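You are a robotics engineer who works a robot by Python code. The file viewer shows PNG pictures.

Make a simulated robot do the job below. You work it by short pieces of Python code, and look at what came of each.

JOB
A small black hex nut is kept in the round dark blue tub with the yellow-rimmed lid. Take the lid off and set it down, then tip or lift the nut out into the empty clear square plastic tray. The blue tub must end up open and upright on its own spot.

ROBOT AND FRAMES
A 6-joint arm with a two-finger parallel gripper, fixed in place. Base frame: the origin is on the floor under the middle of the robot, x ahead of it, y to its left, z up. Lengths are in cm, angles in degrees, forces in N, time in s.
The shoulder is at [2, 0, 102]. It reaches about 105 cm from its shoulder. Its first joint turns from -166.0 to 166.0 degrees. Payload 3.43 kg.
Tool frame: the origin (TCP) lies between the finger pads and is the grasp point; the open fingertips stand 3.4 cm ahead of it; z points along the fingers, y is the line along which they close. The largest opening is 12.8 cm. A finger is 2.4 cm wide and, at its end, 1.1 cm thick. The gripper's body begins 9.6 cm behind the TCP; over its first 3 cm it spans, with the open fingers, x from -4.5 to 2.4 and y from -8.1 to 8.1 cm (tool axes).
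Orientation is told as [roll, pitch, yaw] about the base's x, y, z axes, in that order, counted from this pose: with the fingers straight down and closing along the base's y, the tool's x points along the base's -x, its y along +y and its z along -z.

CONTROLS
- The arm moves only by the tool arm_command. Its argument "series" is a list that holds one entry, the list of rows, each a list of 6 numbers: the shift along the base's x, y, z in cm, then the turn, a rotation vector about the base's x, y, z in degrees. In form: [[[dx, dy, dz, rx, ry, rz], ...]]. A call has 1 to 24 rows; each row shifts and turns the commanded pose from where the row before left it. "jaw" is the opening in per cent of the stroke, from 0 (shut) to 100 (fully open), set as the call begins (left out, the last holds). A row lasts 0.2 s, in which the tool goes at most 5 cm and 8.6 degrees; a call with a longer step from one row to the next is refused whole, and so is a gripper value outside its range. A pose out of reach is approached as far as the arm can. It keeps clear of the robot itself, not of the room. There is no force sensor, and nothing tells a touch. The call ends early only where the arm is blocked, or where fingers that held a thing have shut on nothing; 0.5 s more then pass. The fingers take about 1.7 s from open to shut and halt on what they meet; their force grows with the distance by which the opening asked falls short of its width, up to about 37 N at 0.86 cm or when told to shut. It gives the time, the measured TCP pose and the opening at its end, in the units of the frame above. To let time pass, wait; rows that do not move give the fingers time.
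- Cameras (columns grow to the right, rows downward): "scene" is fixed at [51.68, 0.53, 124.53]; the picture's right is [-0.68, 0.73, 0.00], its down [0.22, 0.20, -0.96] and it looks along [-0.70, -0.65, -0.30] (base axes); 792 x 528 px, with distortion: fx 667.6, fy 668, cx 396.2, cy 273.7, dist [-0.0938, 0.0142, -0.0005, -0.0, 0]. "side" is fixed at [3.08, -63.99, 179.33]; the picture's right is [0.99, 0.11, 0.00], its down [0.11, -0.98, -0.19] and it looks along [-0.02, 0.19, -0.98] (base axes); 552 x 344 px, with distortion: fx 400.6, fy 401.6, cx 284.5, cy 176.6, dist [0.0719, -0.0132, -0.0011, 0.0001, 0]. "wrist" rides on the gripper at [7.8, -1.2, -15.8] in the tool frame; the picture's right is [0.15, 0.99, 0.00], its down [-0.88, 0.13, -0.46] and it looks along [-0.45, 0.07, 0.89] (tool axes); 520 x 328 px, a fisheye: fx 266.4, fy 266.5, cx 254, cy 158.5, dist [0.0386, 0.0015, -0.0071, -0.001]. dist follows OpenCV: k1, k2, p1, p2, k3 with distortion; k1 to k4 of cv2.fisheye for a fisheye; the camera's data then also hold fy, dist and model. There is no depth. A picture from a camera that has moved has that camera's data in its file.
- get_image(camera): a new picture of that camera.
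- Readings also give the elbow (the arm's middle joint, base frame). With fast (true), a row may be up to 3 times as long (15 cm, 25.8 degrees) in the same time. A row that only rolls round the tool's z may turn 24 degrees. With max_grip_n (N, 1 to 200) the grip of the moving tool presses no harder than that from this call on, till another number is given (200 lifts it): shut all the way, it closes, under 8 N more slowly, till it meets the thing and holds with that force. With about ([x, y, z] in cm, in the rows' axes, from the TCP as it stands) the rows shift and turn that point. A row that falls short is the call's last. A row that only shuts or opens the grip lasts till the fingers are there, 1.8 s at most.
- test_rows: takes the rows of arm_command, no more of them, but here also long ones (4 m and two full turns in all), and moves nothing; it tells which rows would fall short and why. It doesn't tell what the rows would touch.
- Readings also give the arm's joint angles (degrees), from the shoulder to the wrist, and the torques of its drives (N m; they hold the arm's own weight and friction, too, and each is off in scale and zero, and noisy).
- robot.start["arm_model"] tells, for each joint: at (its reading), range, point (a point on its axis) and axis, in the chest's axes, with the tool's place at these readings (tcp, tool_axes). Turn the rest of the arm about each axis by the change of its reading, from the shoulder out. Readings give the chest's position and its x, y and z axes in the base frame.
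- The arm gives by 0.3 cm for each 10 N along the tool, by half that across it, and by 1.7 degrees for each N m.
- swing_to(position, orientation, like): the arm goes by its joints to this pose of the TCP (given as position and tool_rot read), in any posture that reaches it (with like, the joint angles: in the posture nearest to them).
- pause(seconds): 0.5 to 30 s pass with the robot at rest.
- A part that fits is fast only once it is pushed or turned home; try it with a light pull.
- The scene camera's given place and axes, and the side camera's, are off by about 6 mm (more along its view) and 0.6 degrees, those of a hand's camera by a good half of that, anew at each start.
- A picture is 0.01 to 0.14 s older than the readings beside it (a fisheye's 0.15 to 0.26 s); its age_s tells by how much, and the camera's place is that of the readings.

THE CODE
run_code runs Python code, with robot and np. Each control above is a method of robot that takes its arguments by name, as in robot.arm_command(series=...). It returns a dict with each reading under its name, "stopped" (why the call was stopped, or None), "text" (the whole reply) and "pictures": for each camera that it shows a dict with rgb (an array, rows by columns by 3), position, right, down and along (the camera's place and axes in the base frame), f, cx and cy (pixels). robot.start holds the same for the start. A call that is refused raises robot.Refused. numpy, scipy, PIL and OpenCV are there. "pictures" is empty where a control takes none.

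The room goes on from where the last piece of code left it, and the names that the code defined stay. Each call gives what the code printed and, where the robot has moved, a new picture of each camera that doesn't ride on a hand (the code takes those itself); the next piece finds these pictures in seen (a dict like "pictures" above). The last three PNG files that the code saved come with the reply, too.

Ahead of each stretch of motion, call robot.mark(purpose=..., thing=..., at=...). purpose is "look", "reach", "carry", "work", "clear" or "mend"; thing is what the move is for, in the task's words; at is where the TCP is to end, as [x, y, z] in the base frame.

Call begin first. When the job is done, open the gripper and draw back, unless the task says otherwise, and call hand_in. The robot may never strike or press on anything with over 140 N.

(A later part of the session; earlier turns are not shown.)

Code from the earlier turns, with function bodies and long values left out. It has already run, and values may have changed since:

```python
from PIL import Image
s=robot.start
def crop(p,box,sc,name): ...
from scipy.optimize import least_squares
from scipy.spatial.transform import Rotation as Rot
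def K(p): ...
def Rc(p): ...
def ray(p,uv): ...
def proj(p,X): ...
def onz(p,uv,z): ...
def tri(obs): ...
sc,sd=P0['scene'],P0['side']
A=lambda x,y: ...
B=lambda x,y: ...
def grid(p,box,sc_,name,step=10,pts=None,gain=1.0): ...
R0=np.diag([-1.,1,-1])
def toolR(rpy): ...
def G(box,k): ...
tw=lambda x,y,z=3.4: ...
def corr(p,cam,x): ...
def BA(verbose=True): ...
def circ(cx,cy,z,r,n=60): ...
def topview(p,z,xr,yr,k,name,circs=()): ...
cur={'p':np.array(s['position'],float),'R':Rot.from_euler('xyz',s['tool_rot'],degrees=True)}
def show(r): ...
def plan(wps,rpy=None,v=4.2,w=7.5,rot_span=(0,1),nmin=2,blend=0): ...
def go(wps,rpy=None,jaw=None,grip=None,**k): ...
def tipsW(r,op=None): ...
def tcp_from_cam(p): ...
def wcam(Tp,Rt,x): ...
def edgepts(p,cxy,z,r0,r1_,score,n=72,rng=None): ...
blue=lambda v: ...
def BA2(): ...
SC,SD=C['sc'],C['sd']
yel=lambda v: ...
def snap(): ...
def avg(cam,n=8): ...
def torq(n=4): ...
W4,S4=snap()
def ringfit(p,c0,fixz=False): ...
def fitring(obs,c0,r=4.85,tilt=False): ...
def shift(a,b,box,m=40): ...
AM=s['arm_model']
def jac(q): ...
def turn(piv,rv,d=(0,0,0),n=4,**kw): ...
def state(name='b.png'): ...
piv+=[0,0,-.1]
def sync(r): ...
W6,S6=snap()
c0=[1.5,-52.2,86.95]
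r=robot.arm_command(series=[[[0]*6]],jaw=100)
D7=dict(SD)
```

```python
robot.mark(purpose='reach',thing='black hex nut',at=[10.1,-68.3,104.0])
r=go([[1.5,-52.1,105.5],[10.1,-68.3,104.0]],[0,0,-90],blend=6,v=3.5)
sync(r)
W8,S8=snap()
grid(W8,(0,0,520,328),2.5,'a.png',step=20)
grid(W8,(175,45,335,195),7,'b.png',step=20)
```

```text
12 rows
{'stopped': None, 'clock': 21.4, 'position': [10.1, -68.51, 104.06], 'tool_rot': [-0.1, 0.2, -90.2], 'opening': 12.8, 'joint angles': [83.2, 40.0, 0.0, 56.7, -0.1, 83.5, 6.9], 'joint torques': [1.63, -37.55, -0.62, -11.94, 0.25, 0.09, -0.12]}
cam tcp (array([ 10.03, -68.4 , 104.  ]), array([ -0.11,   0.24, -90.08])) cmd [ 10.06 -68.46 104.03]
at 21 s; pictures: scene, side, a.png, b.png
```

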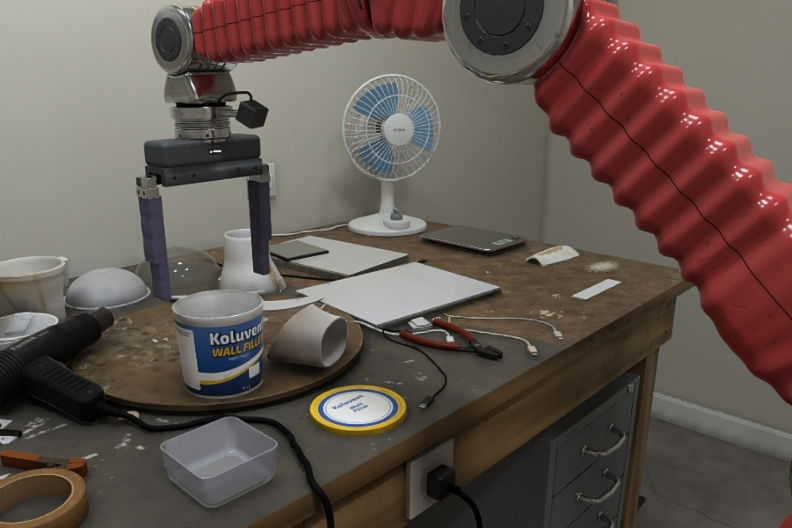

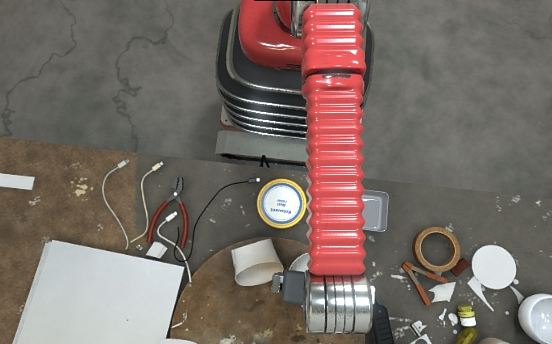

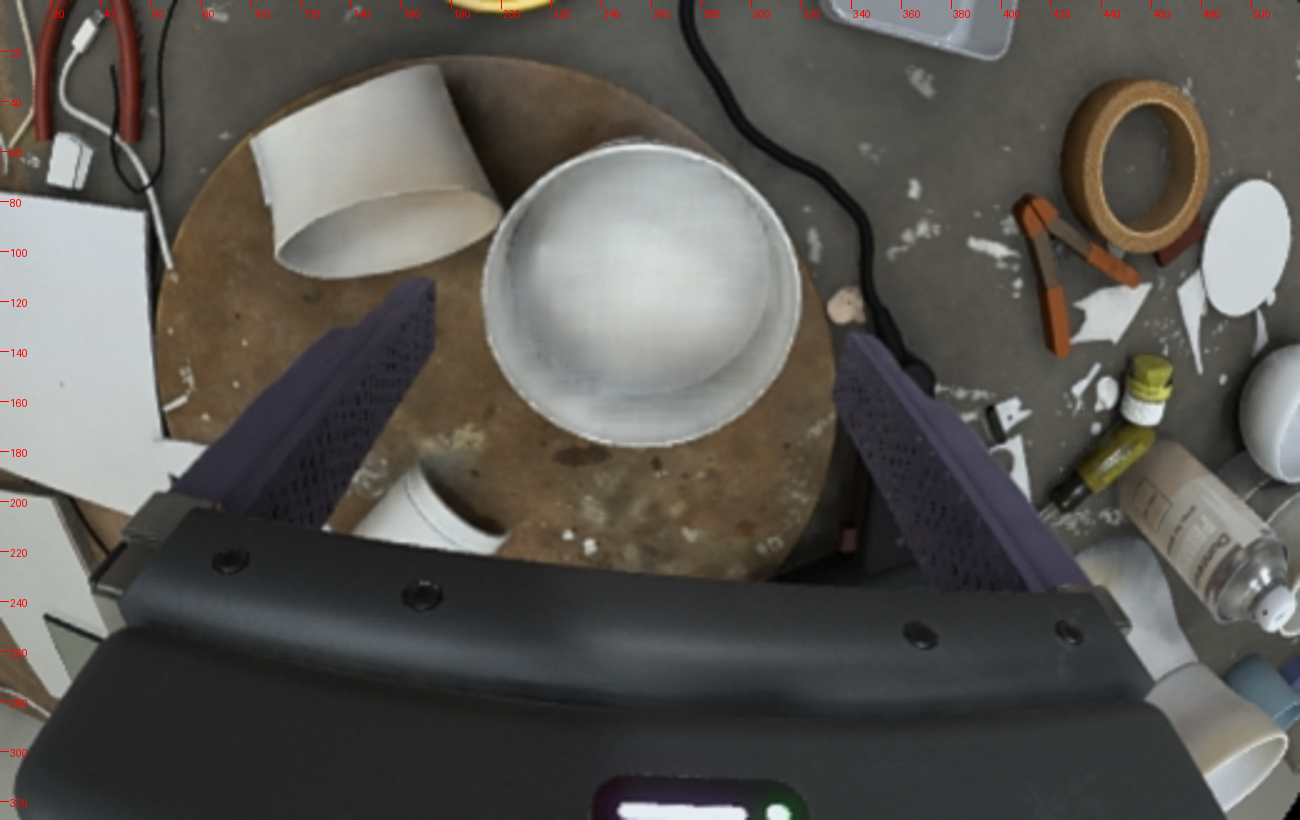

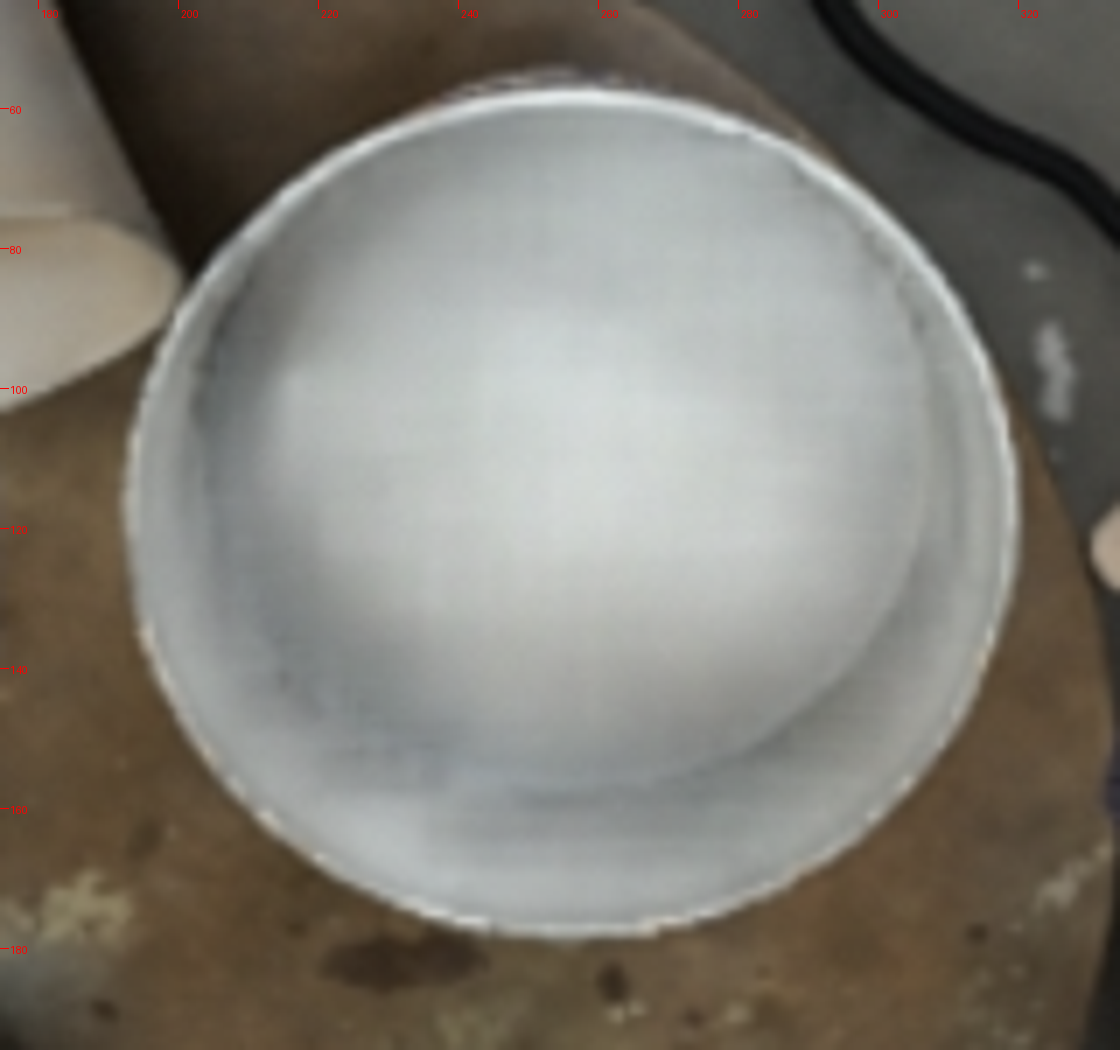

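```python
W8['rgb']=avg('wrist',10)
g=G((175,45),7)
inner=np.array([g(197,400),g(215,330),g(255,262),g(925,340),g(928,450),g(915,560),g(865,650),g(800,715),g(700,772),g(600,790),g(870,230),g(800,165)])
outer=np.array([g(125,500),g(1019,500),g(570,88),g(570,939),g(257,820),g(900,802),g(868,200),g(283,185)])
g2=G((275,240),12)
inner_s=np.array([g2(765,470),g2(750,580),g2(700,680),g2(640,745),g2(560,780),g2(470,795),g2(380,783),g2(742,360),g2(590,200)])
def fitc(obs,x0):
    def res(x):
        out=[]
        for p,U in obs:
            X=onz(p,U,x[2]);d=X[:,:2]-x[:2];L=np.linalg.norm(d,axis=1)
            out.append(np.sign(L-x[3])*np.linalg.norm(proj(p,np.c_[x[:2]+d/L[:,None]*x[3],X[:,2]])-U,axis=1))
        return np.concatenate(out)
    o=least_squares(res,x0);return o.x.round(2),o.fun.round(1)
outer_s=np.array([g2(142,490),g2(818,490),g2(480,141),g2(480,843)])
print('rim',fitc([(W8,outer),(SD,outer_s)],[10,-68,98,5.5]))
print('surf',fitc([(W8,inner),(SD,inner_s)],[10,-68,94,5.1]))
a_=W8['rgb'].astype(float);e=np.clip((a_-100)/(225-100),0,1)*255
grid(e.astype(np.uint8),(175,45,335,195),7,'a.png',step=20)
S8['rgb']=avg('scene',6)
grid(S8,(100,260,460,528),3.8,'b.png',step=20,gain=1.4)
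df=np.abs(S8['rgb'].astype(float)-sc['rgb']).max(2);Image.fromarray(np.clip(df*5,0,255).astype(np.uint8)).resize((1584,1056)).save('c.png')
```

```text
noise 4.394798591286895
rim (array([ 10.05, -68.16,  98.55,   5.44]), array([-0.6,  0.1, -0. ,  0.1,  0. ,  0.2, -0.5,  0.2,  0.8,  0. ,  0.9,
       -0.2]))
surf (array([ 10.04, -68.14,  95.  ,   5.11]), array([ 0.5,  0.2, -0.8,  0.5, -1.2,  0.1,  0.1,  0.1,  0.3, -0.3,  0.6,
       -0. , -0.1, -0.3, -0.2,  0.2, -0.1,  0. ,  0.3,  0.1,  0. ]))
noise 0.6633655038514625
at 21 s; pictures: a.png, b.png, c.png
```

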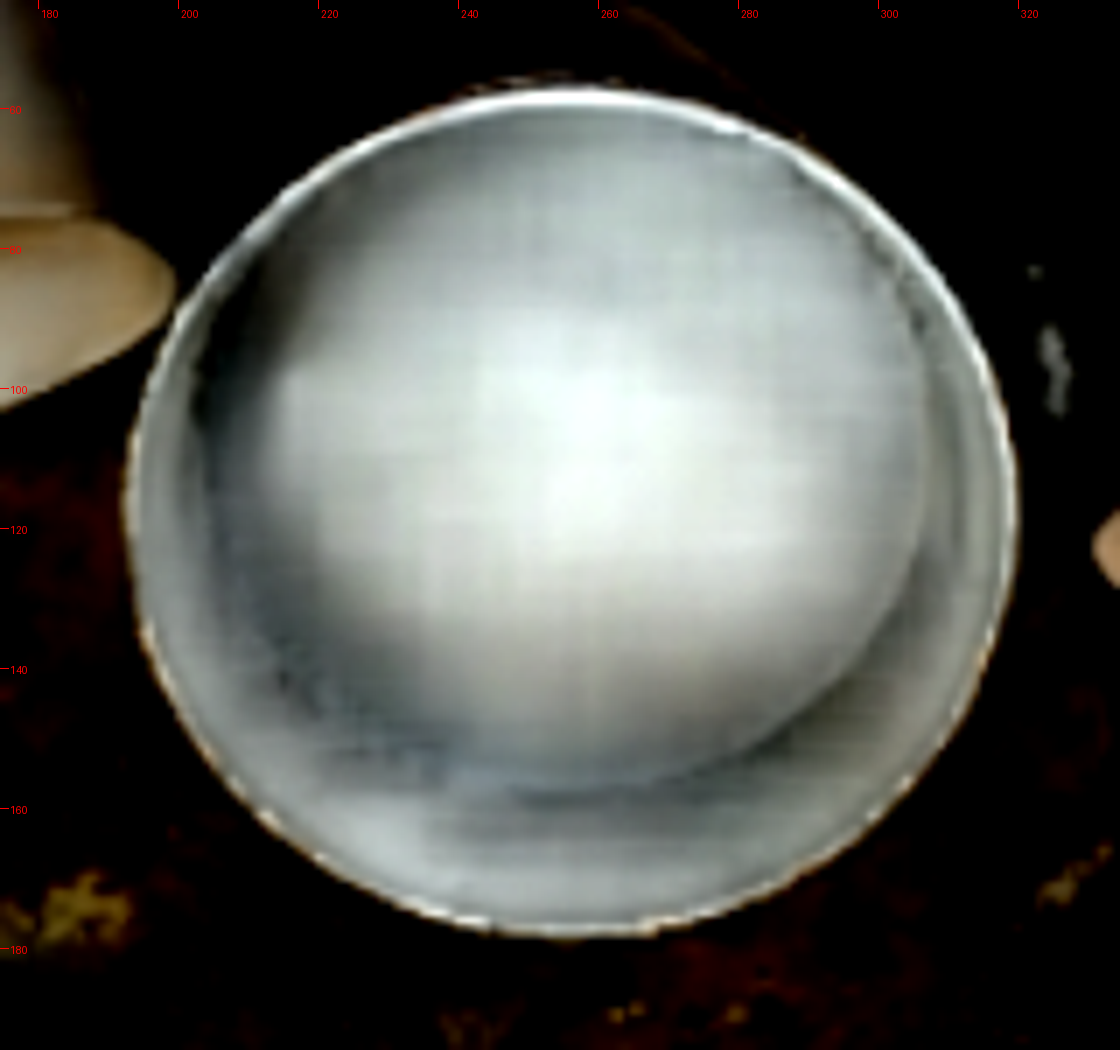

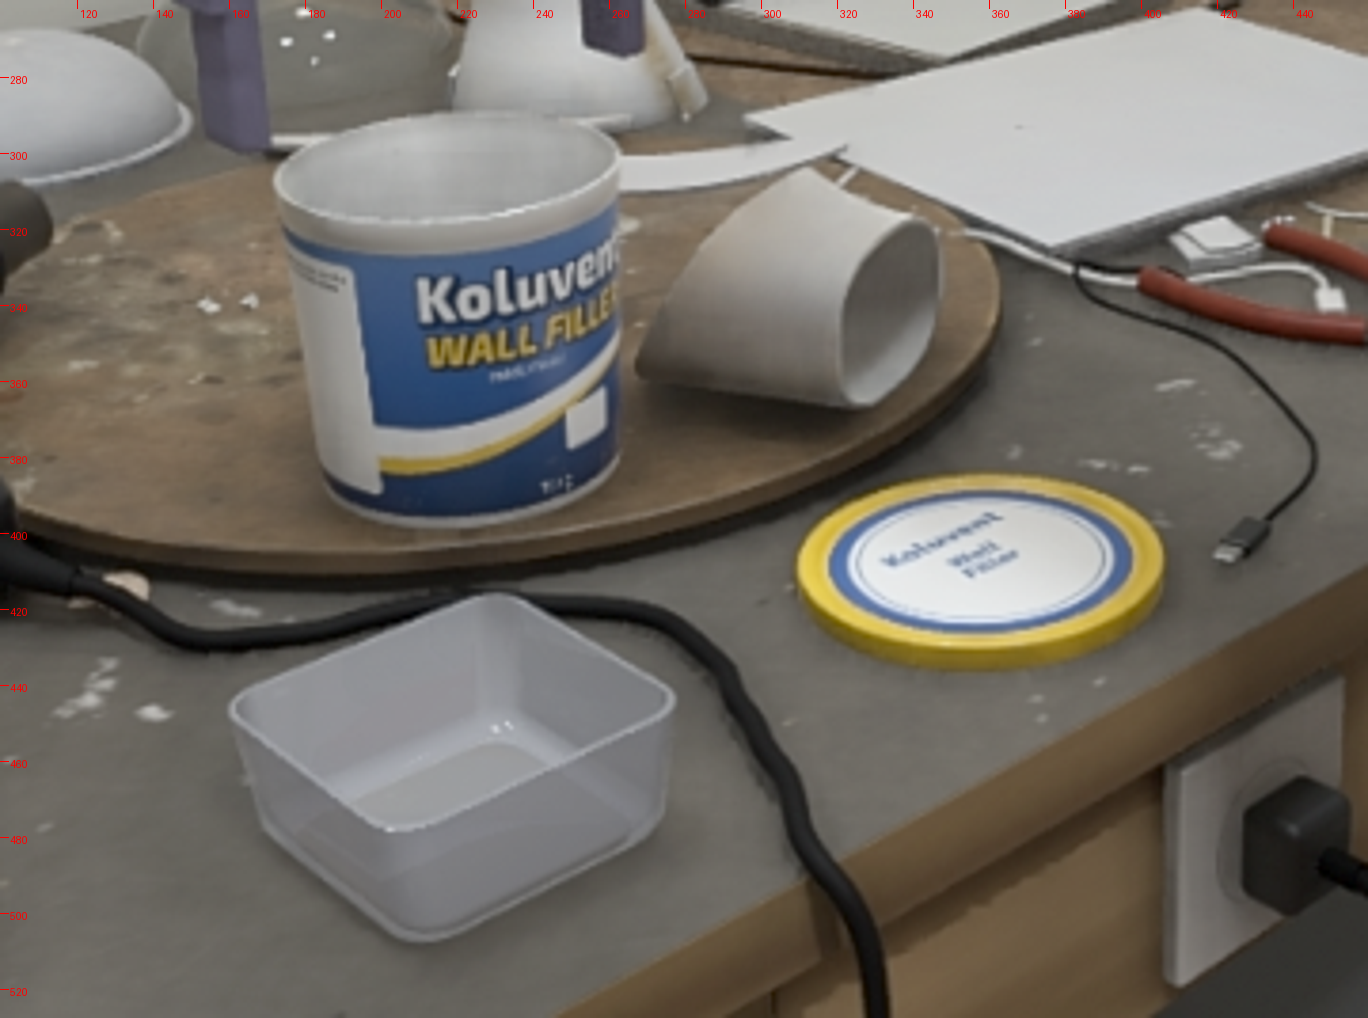

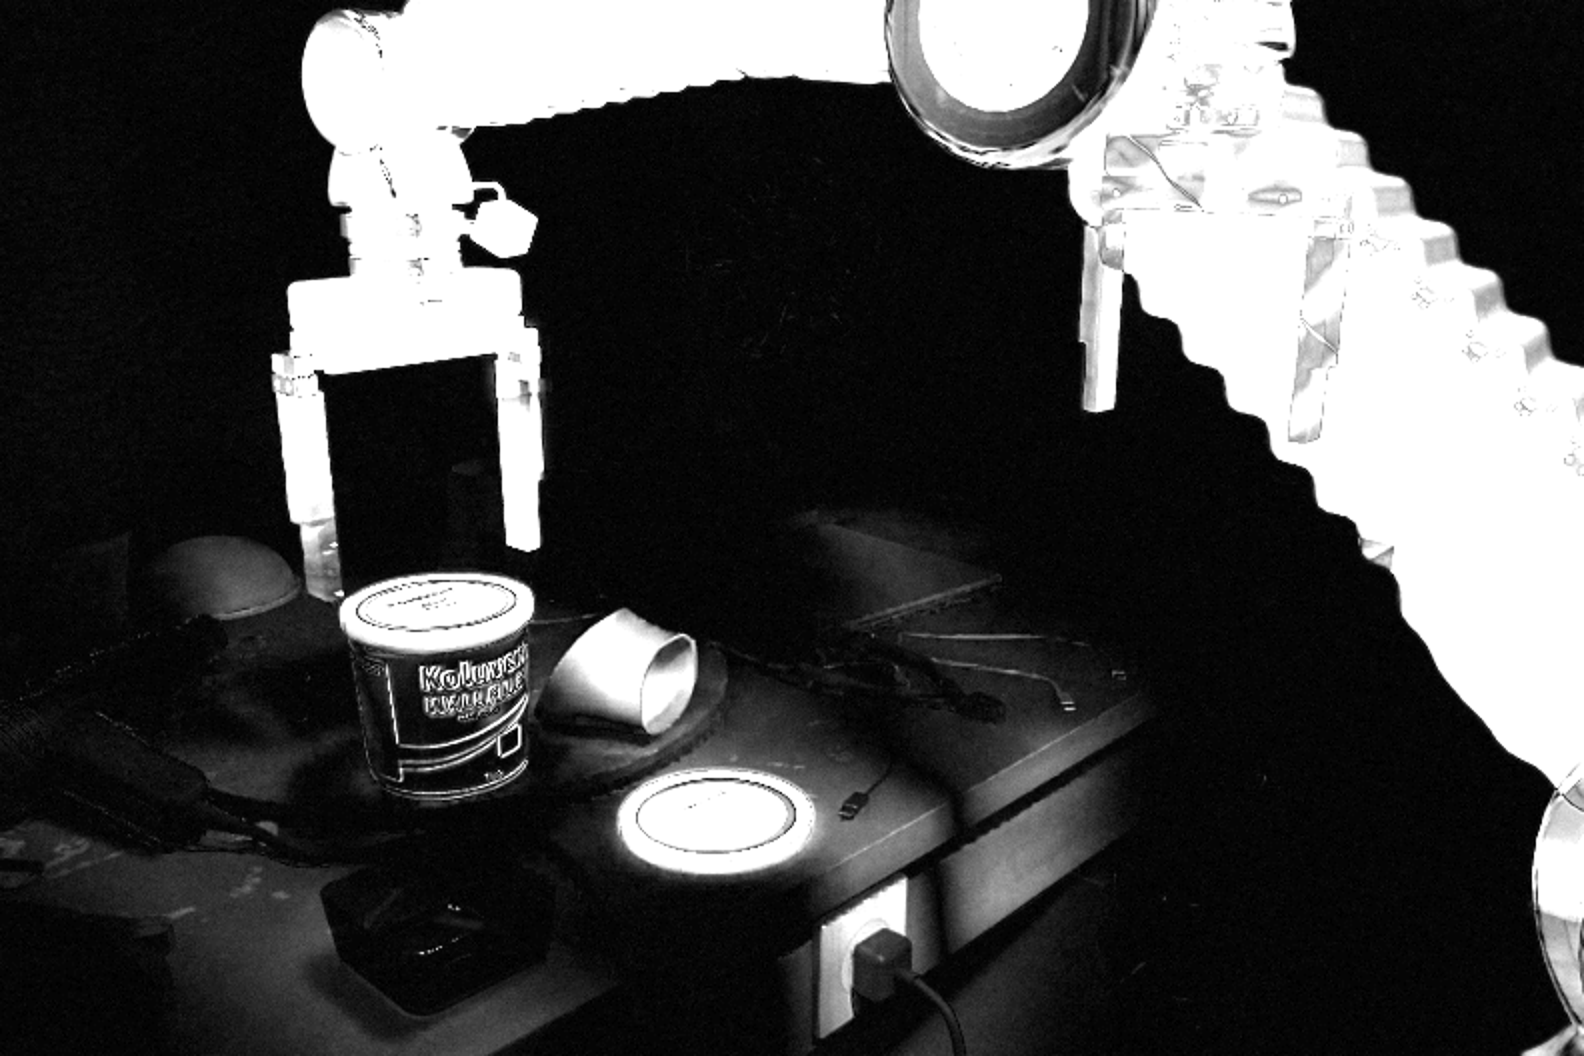

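```python
tc=np.array([10.05,-68.12])
robot.mark(purpose='reach',thing='black hex nut',at=[*tc,98.0])
r=go([[*tc,102.8]],[0,0,-90],jaw=41,grip=15,nmin=6)
assert r['opening']<5.6
r=go([[*tc,98.0]],v=1.2)
W9,S9=snap()
grid(W9,(150,40,360,240),5,'a.png',step=20)
```

```text
6 rows
{'stopped': None, 'clock': 23.1, 'position': [10.27, -68.16, 102.91], 'tool_rot': [0.1, -0.2, -89.8], 'opening': 10.41, 'joint angles': [83.2, 39.1, 0.0, 59.9, 0.1, 80.7, 6.5], 'joint torques': [1.75, -37.14, -0.62, -11.85, 0.25, 0.05, -0.14]}
Traceback (most recent call last):
  File "code22", line 5, in <module>
    assert r['opening']<5.6
           ^^^^^^^^^^^^^^^^
AssertionError
at 23 s; pictures: scene, side
```

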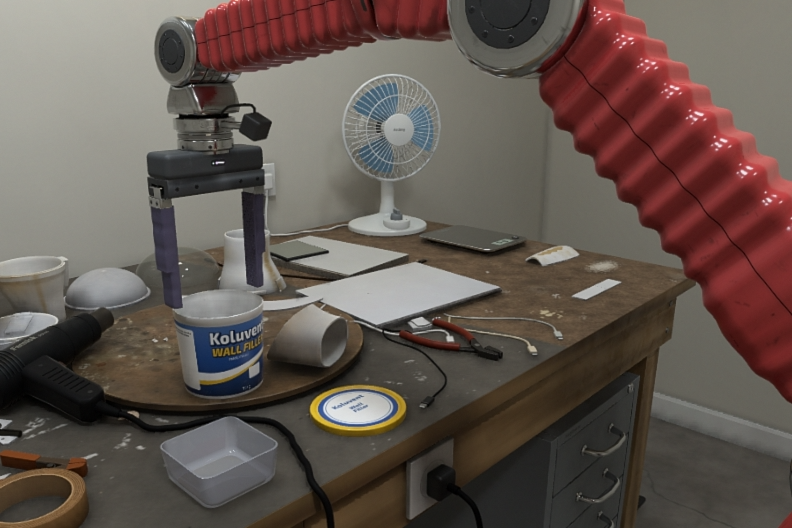

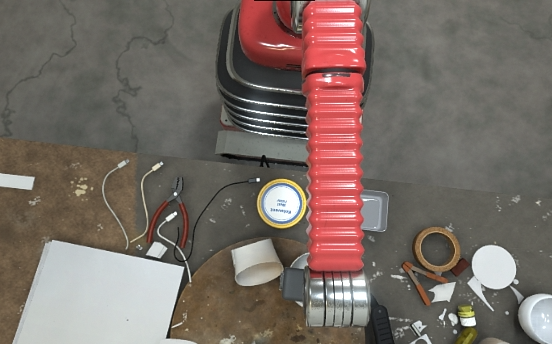

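```python
print(r['text'])
r=robot.arm_command(series=[[[0]*6]],jaw=41,max_grip_n=200);show(r)
assert r['opening']<5.6
r=go([[tc[0]-.1,tc[1],98.0]],v=1.2)
W9,S9=snap()
grid(W9,(150,40,360,240),5,'a.png',step=20)
```

```text
clock: 23.1
position: [10.27, -68.16, 102.91]
tool_rot: [0.1, -0.2, -89.8]
opening: 10.41
joint angles: [83.2, 39.1, 0.0, 59.9, 0.1, 80.7, 6.5]
joint torques: [1.75, -37.14, -0.62, -11.85, 0.25, 0.05, -0.14]
elbow: [5.34, -28.31, 130.43]
joints allow a turn about the tool's z of: [160.0, -170.0]
chest position: [-0.1, -0.14, 101.92]
chest axes: [[1.0, 0.0, -0.0001], [0.0, 1.0, 0.0], [0.0001, 0.0, 1.0]]
{'stopped': None, 'clock': 25.4, 'position': [10.26, -68.15, 102.86], 'tool_rot': [0.0, -0.2, -89.8], 'opening': 5.21, 'joint angles': [83.2, 39.1, 0.0, 60.0, 0.0, 80.7, 6.5], 'joint torques': [1.59, -36.89, -0.65, -12.04, 0.15, 0.11, -0.1]}
5 rows
{'stopped': None, 'clock': 26.8, 'position': [10.04, -68.07, 97.97], 'tool_rot': [0.0, -0.2, -89.8], 'opening': 5.21, 'joint angles': [83.2, 40.0, 0.0, 65.3, 0.0, 74.6, 6.6], 'joint torques': [1.43, -37.03, -0.66, -12.03, 0.11, 0.02, -0.04]}
cam tcp (array([ 10.19, -67.99,  98.09]), array([ 1.000e-01, -5.000e-02, -8.967e+01])) cmd [  9.95 -68.12  98.  ]
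at 27 s; pictures: scene, side, a.png
```

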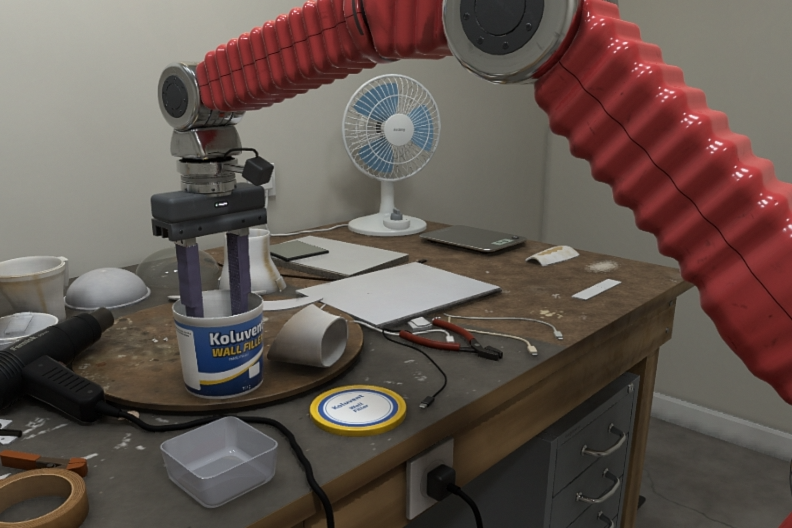

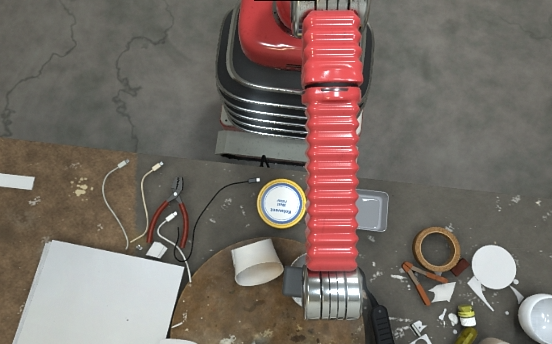

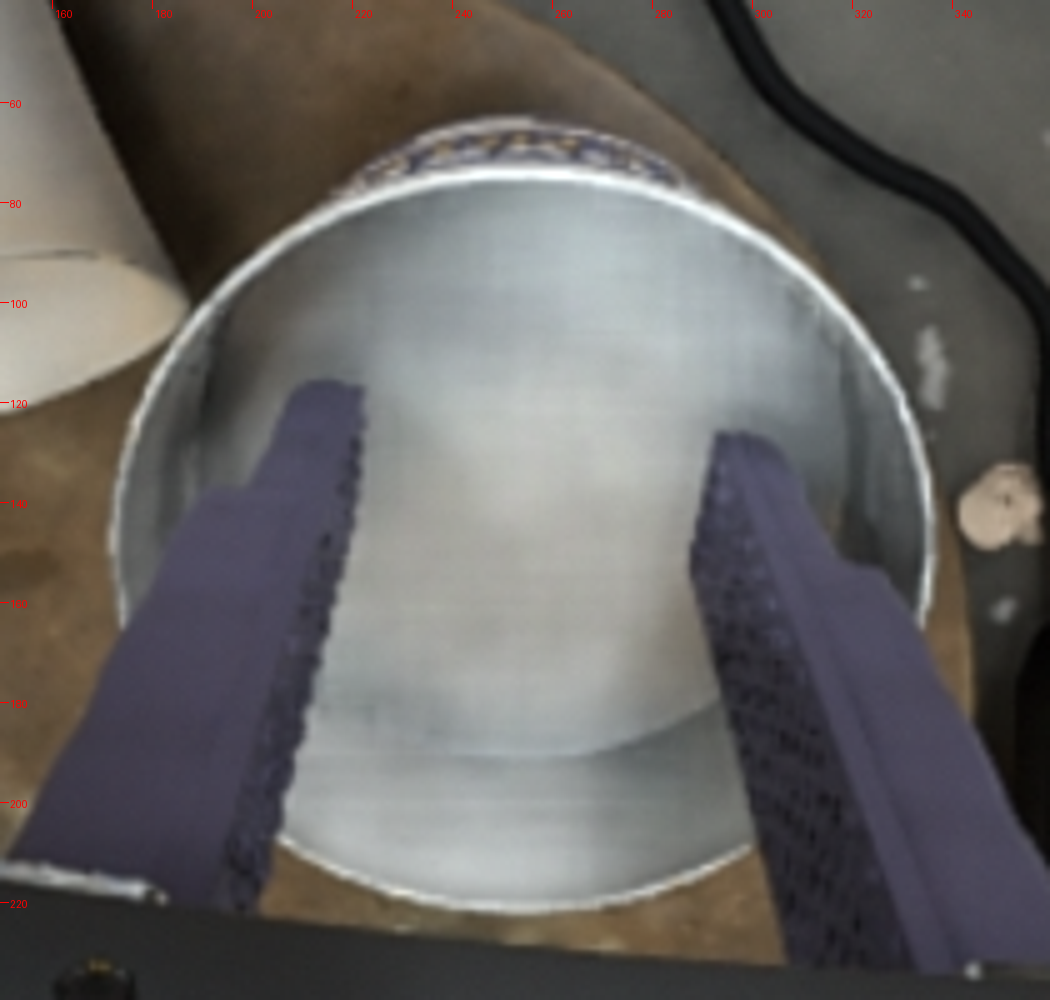

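```python
def tipsC(op,z=3.4):
    h=op/2;t=np.array([[x,y,z] for y in(-h-1.1,-h,h,h+1.1) for x in (-1.2,1.2)])
    return cur['p']+t@(cur['R'].as_matrix()@R0).T
sync(r);W9,S9=snap();W9['rgb']=avg('wrist',6)
grid(W9,(165,60,345,230),6.5,'a.png',step=20,pts=proj(W9,np.r_[tipsC(5.21),circ(10.04,-68.14,95,5.11,40),circ(10.05,-68.16,98.5,5.44,40)]))
```

```text
cam tcp (array([ 10.19, -67.99,  98.09]), array([ 1.000e-01, -5.000e-02, -8.967e+01])) cmd [ 10.11 -68.03  98.03]
noise 4.13190863142002
at 27 s; pictures: a.png
```

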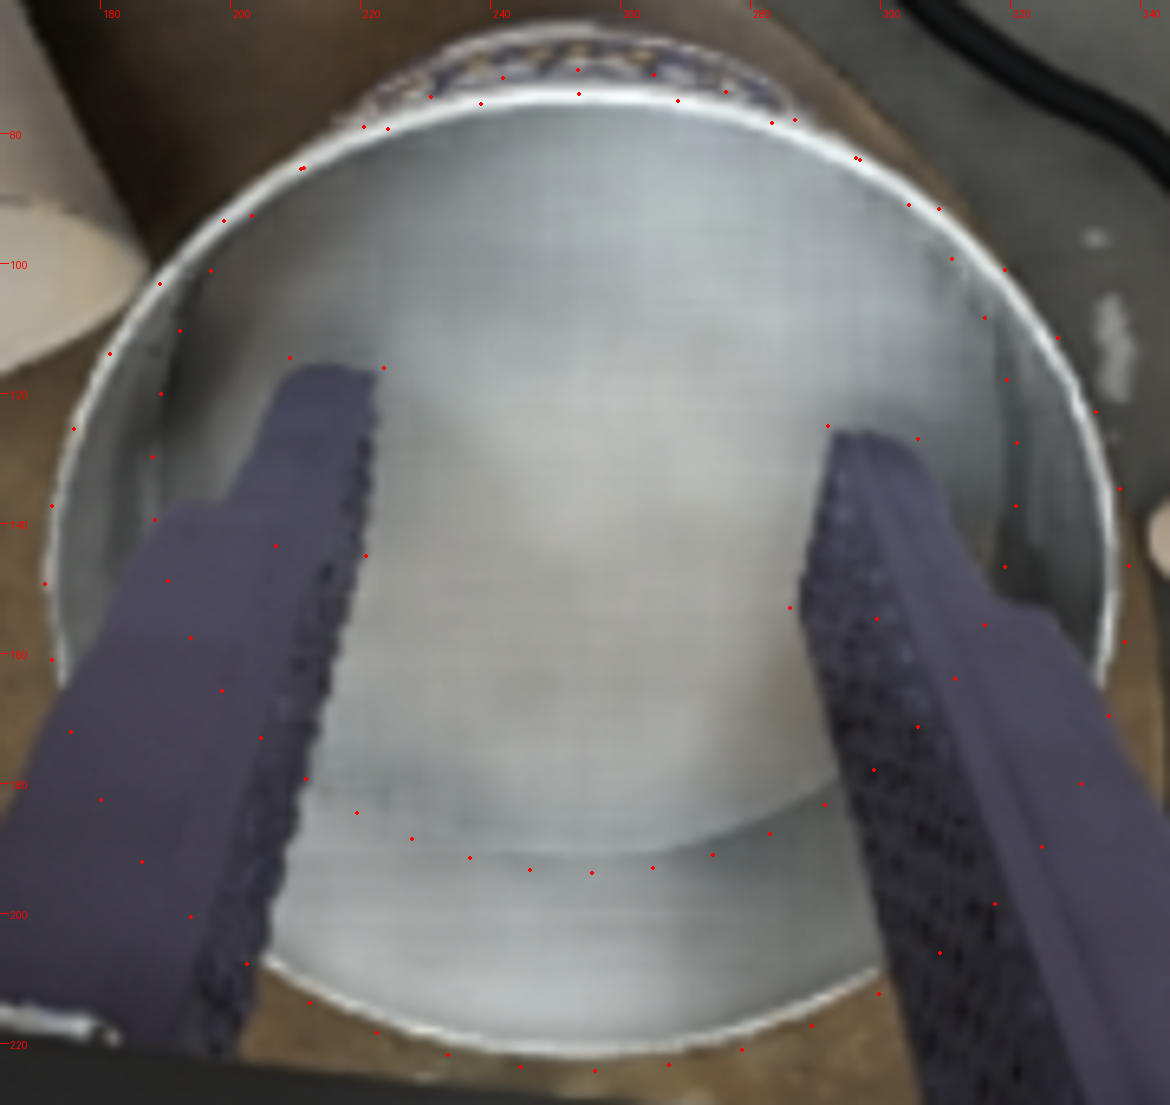

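```python
robot.mark(purpose='reach',thing='black hex nut',at=[10.07,-68.0,97.2])
r=go([[10.07,-68.0,97.2]],v=.5)
W10,S10=snap();W10['rgb']=avg('wrist',6)
grid(W10,(165,60,345,230),6.5,'a.png',step=20,pts=proj(W10,np.r_[tipsC(5.21),circ(10.04,-68.0,94.5,5.11,40),circ(10.05,-68.0,98.3,5.44,40)]))
```

```text
2 rows
{'stopped': None, 'clock': 27.6, 'position': [10.09, -67.92, 97.16], 'tool_rot': [0.0, -0.2, -89.8], 'opening': 5.21, 'joint angles': [83.3, 40.2, 0.0, 66.1, 0.0, 73.5, 6.5], 'joint torques': [1.47, -37.16, -0.64, -11.9, 0.16, 0.08, -0.04]}
cam tcp (array([ 10.13, -67.94,  97.11]), array([ 1.000e-01, -5.000e-02, -8.967e+01])) cmd [ 10.07 -68.    97.2 ]
noise 4.127720534014136
at 28 s; pictures: scene, side, a.png
```

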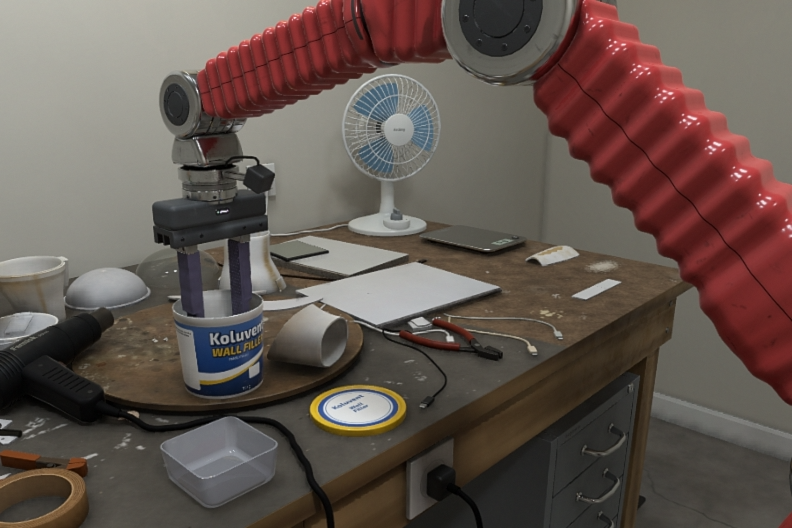

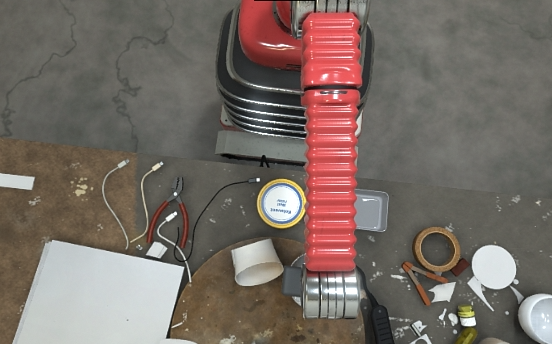

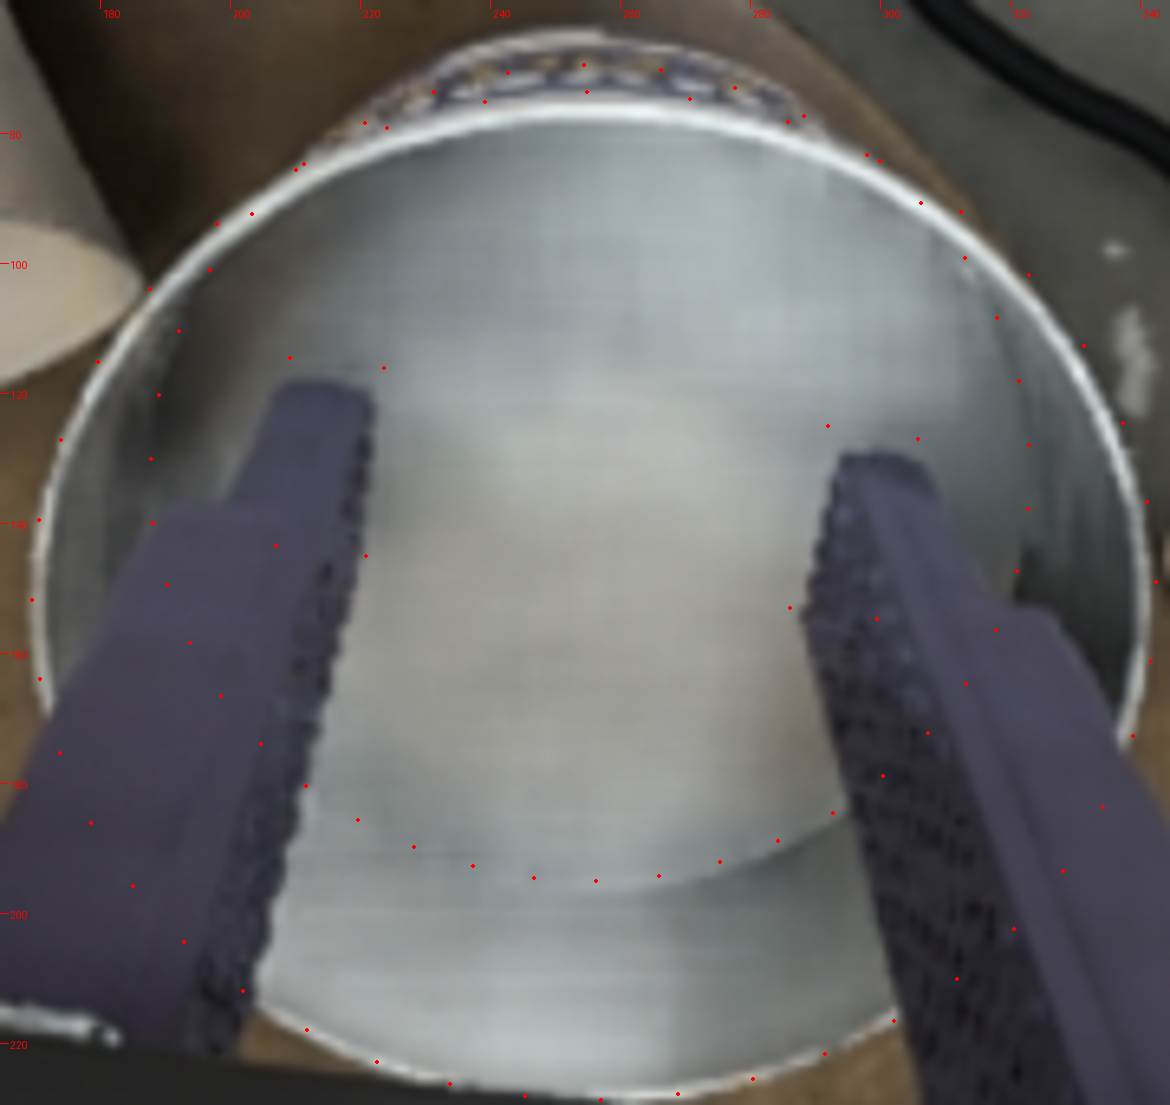

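```python
robot.mark(purpose='reach',thing='black hex nut',at=[10.05,-68.1,91.3])
xy=[10.03,-68.15]
r=go([[*xy,92.3]],v=1.2)
z=92.3
while r['joint torques'][3]<-11.0 and z>91.0:
    z-=0.4 if z>91.6 else 0.25
    r=go([[*xy,z]],v=.5,nmin=1)
W11,S11=snap()
grid(W11,(130,50,380,270),4.5,'a.png',step=20)
```

```text
5 rows
{'stopped': None, 'clock': 29.0, 'position': [9.91, -68.32, 92.4], 'tool_rot': [0.0, -0.2, -89.8], 'opening': 5.21, 'joint angles': [83.4, 42.5, 0.0, 69.2, 0.0, 68.1, 6.3], 'joint torques': [1.24, -37.59, -0.54, -12.18, 0.14, 0.18, -0.03]}
1 rows
{'stopped': None, 'clock': 29.7, 'position': [9.97, -68.28, 91.91], 'tool_rot': [0.0, -0.2, -89.8], 'opening': 5.21, 'joint angles': [83.4, 42.7, 0.0, 69.5, 0.0, 67.6, 6.4], 'joint torques': [1.68, -37.63, -0.7, -11.44, 0.15, 0.03, -0.08]}
1 rows
{'stopped': None, 'clock': 30.1, 'position': [9.99, -68.23, 91.37], 'tool_rot': [0.0, -0.1, -89.8], 'opening': 5.21, 'joint angles': [83.4, 42.9, 0.0, 69.8, 0.0, 67.2, 6.4], 'joint torques': [1.61, -38.05, -0.68, -11.69, 0.14, 0.05, -0.08]}
1 rows
{'stopped': None, 'clock': 30.6, 'position': [9.99, -68.24, 91.33], 'tool_rot': [0.0, -0.2, -89.8], 'opening': 5.21, 'joint angles': [83.4, 42.9, 0.0, 69.8, 0.0, 67.1, 6.4], 'joint torques': [1.62, -33.57, -0.61, -10.43, 0.2, -0.14, -0.08]}
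cam tcp (array([  9.96, -68.41,  91.41]), array([  0.09,  -0.15, -89.74])) cmd [ 10.03 -68.15  91.25]
at 31 s; pictures: scene, side, a.png
```

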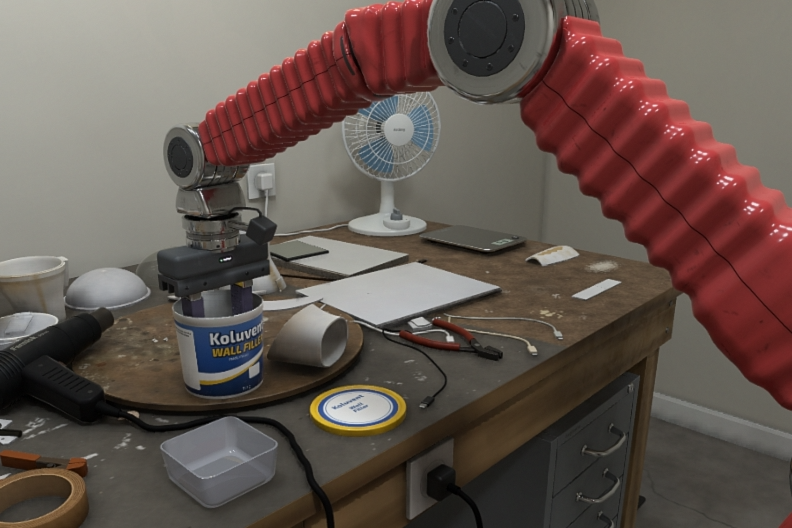

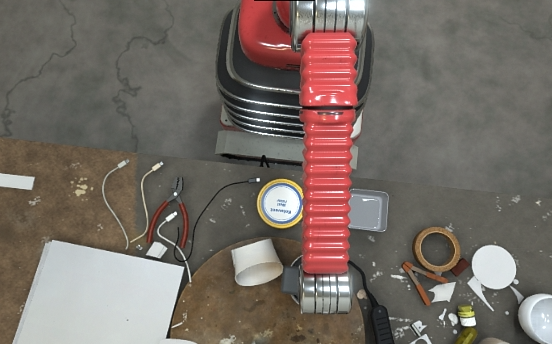

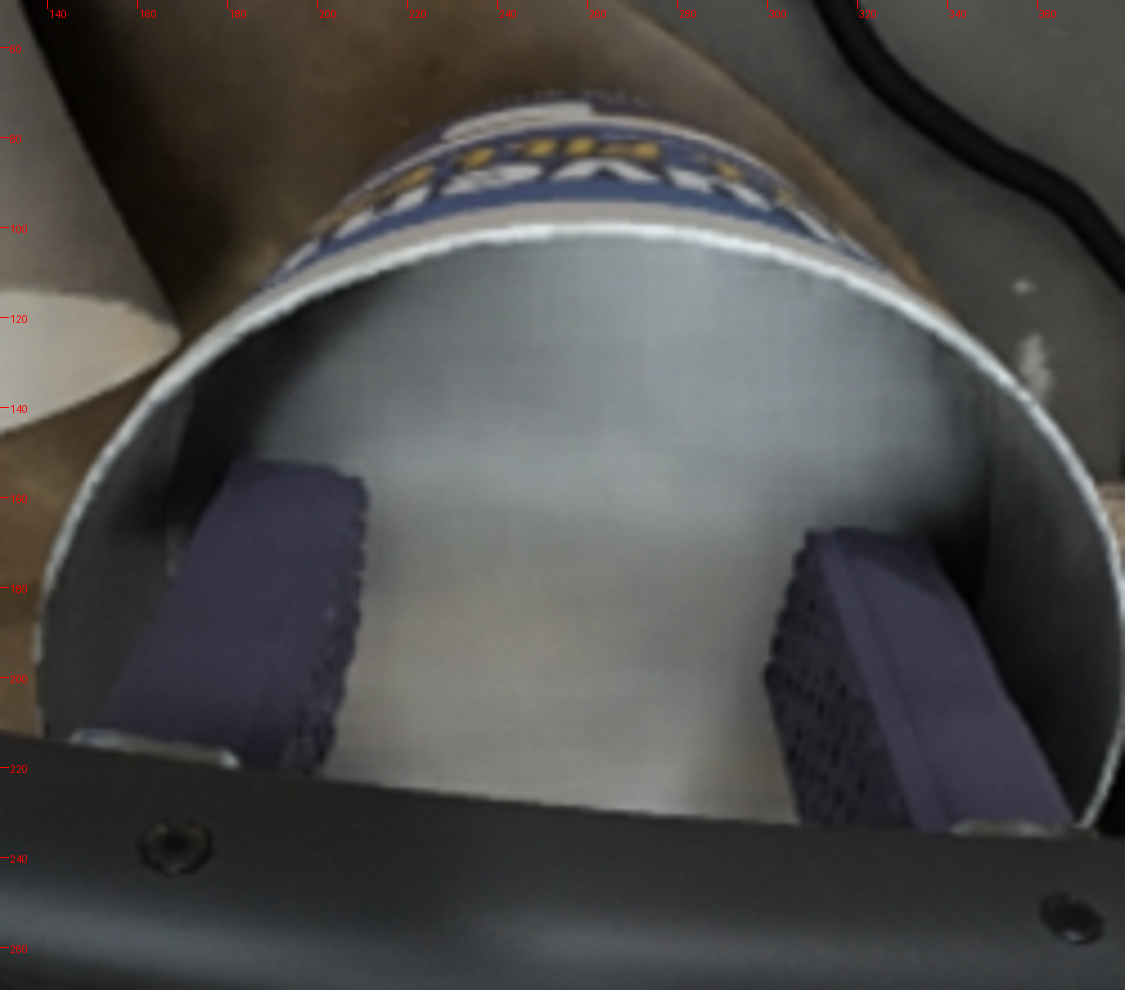

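```python
robot.mark(purpose='reach',thing='black hex nut',at=[*xy,91.5])
r=go([[*xy,91.53]],v=.5,nmin=1)
r=robot.arm_command(series=[[[0]*6]],jaw=0,max_grip_n=15);show(r);print(r['text'])
```

```text
1 rows
{'stopped': None, 'clock': 31.1, 'position': [9.99, -68.24, 91.42], 'tool_rot': [0.0, -0.2, -89.8], 'opening': 5.18, 'joint angles': [83.4, 42.9, 0.0, 69.7, 0.0, 67.2, 6.4], 'joint torques': [1.69, -37.77, -0.55, -11.17, 0.24, 0.04, -0.13]}
{'stopped': None, 'clock': 33.9, 'position': [10.03, -68.26, 91.37], 'tool_rot': [0.0, -0.1, -89.7], 'opening': 1.17, 'joint angles': [83.3, 43.0, 0.0, 69.6, 0.0, 67.3, 6.4], 'joint torques': [1.65, -37.53, -0.59, -11.59, 0.17, 0.11, -0.08]}
clock: 33.9
position: [10.03, -68.26, 91.37]
tool_rot: [0.0, -0.1, -89.7]
opening: 1.17
joint angles: [83.3, 43.0, 0.0, 69.6, 0.0, 67.3, 6.4]
joint torques: [1.65, -37.53, -0.59, -11.59, 0.17, 0.11, -0.08]
elbow: [5.51, -29.65, 128.47]
joints allow a turn about the tool's z of: [160.0, -170.0]
chest position: [-0.1, -0.14, 101.92]
chest axes: [[1.0, 0.0, -0.0001], [0.0, 1.0, 0.0001], [0.0001, -0.0001, 1.0]]
at 34 s; pictures: scene, side
```

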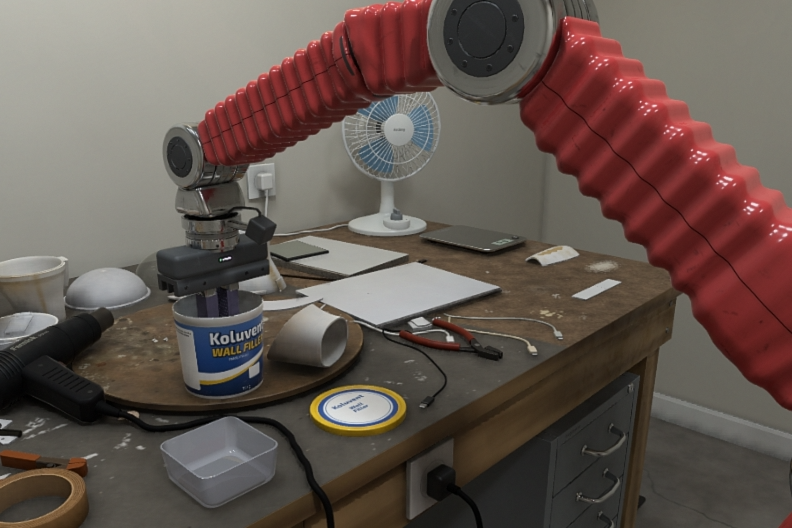

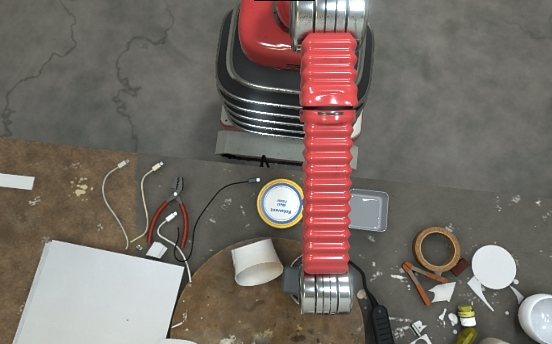

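```python
r=robot.pause(seconds=0.5);show(r)
if r['opening']>0.4:
    robot.mark(purpose='carry',thing='black hex nut',at=[*xy,103.5])
    r=go([[*xy,103.5]],v=2.0)
    sync(r)
W12,S12=snap()
grid(W12,(190,70,320,190),8,'a.png',step=20,gain=1.4)
grid(S12,(180,250,260,330),12,'b.png',gain=1.4)
```

```text
{'stopped': None, 'clock': 34.4, 'position': [10.03, -68.26, 91.37], 'tool_rot': [0.0, -0.1, -89.7], 'opening': 1.17, 'joint angles': [83.3, 43.0, 0.0, 69.6, 0.0, 67.3, 6.4], 'joint torques': [1.63, -37.61, -0.59, -11.62, 0.17, 0.2, -0.1]}
8 rows
{'stopped': None, 'clock': 36.5, 'position': [10.09, -68.28, 103.39], 'tool_rot': [0.0, -0.1, -89.7], 'opening': 1.17, 'joint angles': [83.2, 39.3, 0.0, 58.9, 0.0, 81.7, 6.5], 'joint torques': [1.54, -36.88, -0.56, -12.66, 0.15, 0.29, -0.08]}
cam tcp (array([ 10.06, -68.13, 103.31]), array([-3.000e-02, -1.000e-02, -8.973e+01])) cmd [ 10.07 -68.2  103.35]
at 36 s; pictures: scene, side, a.png, b.png
```

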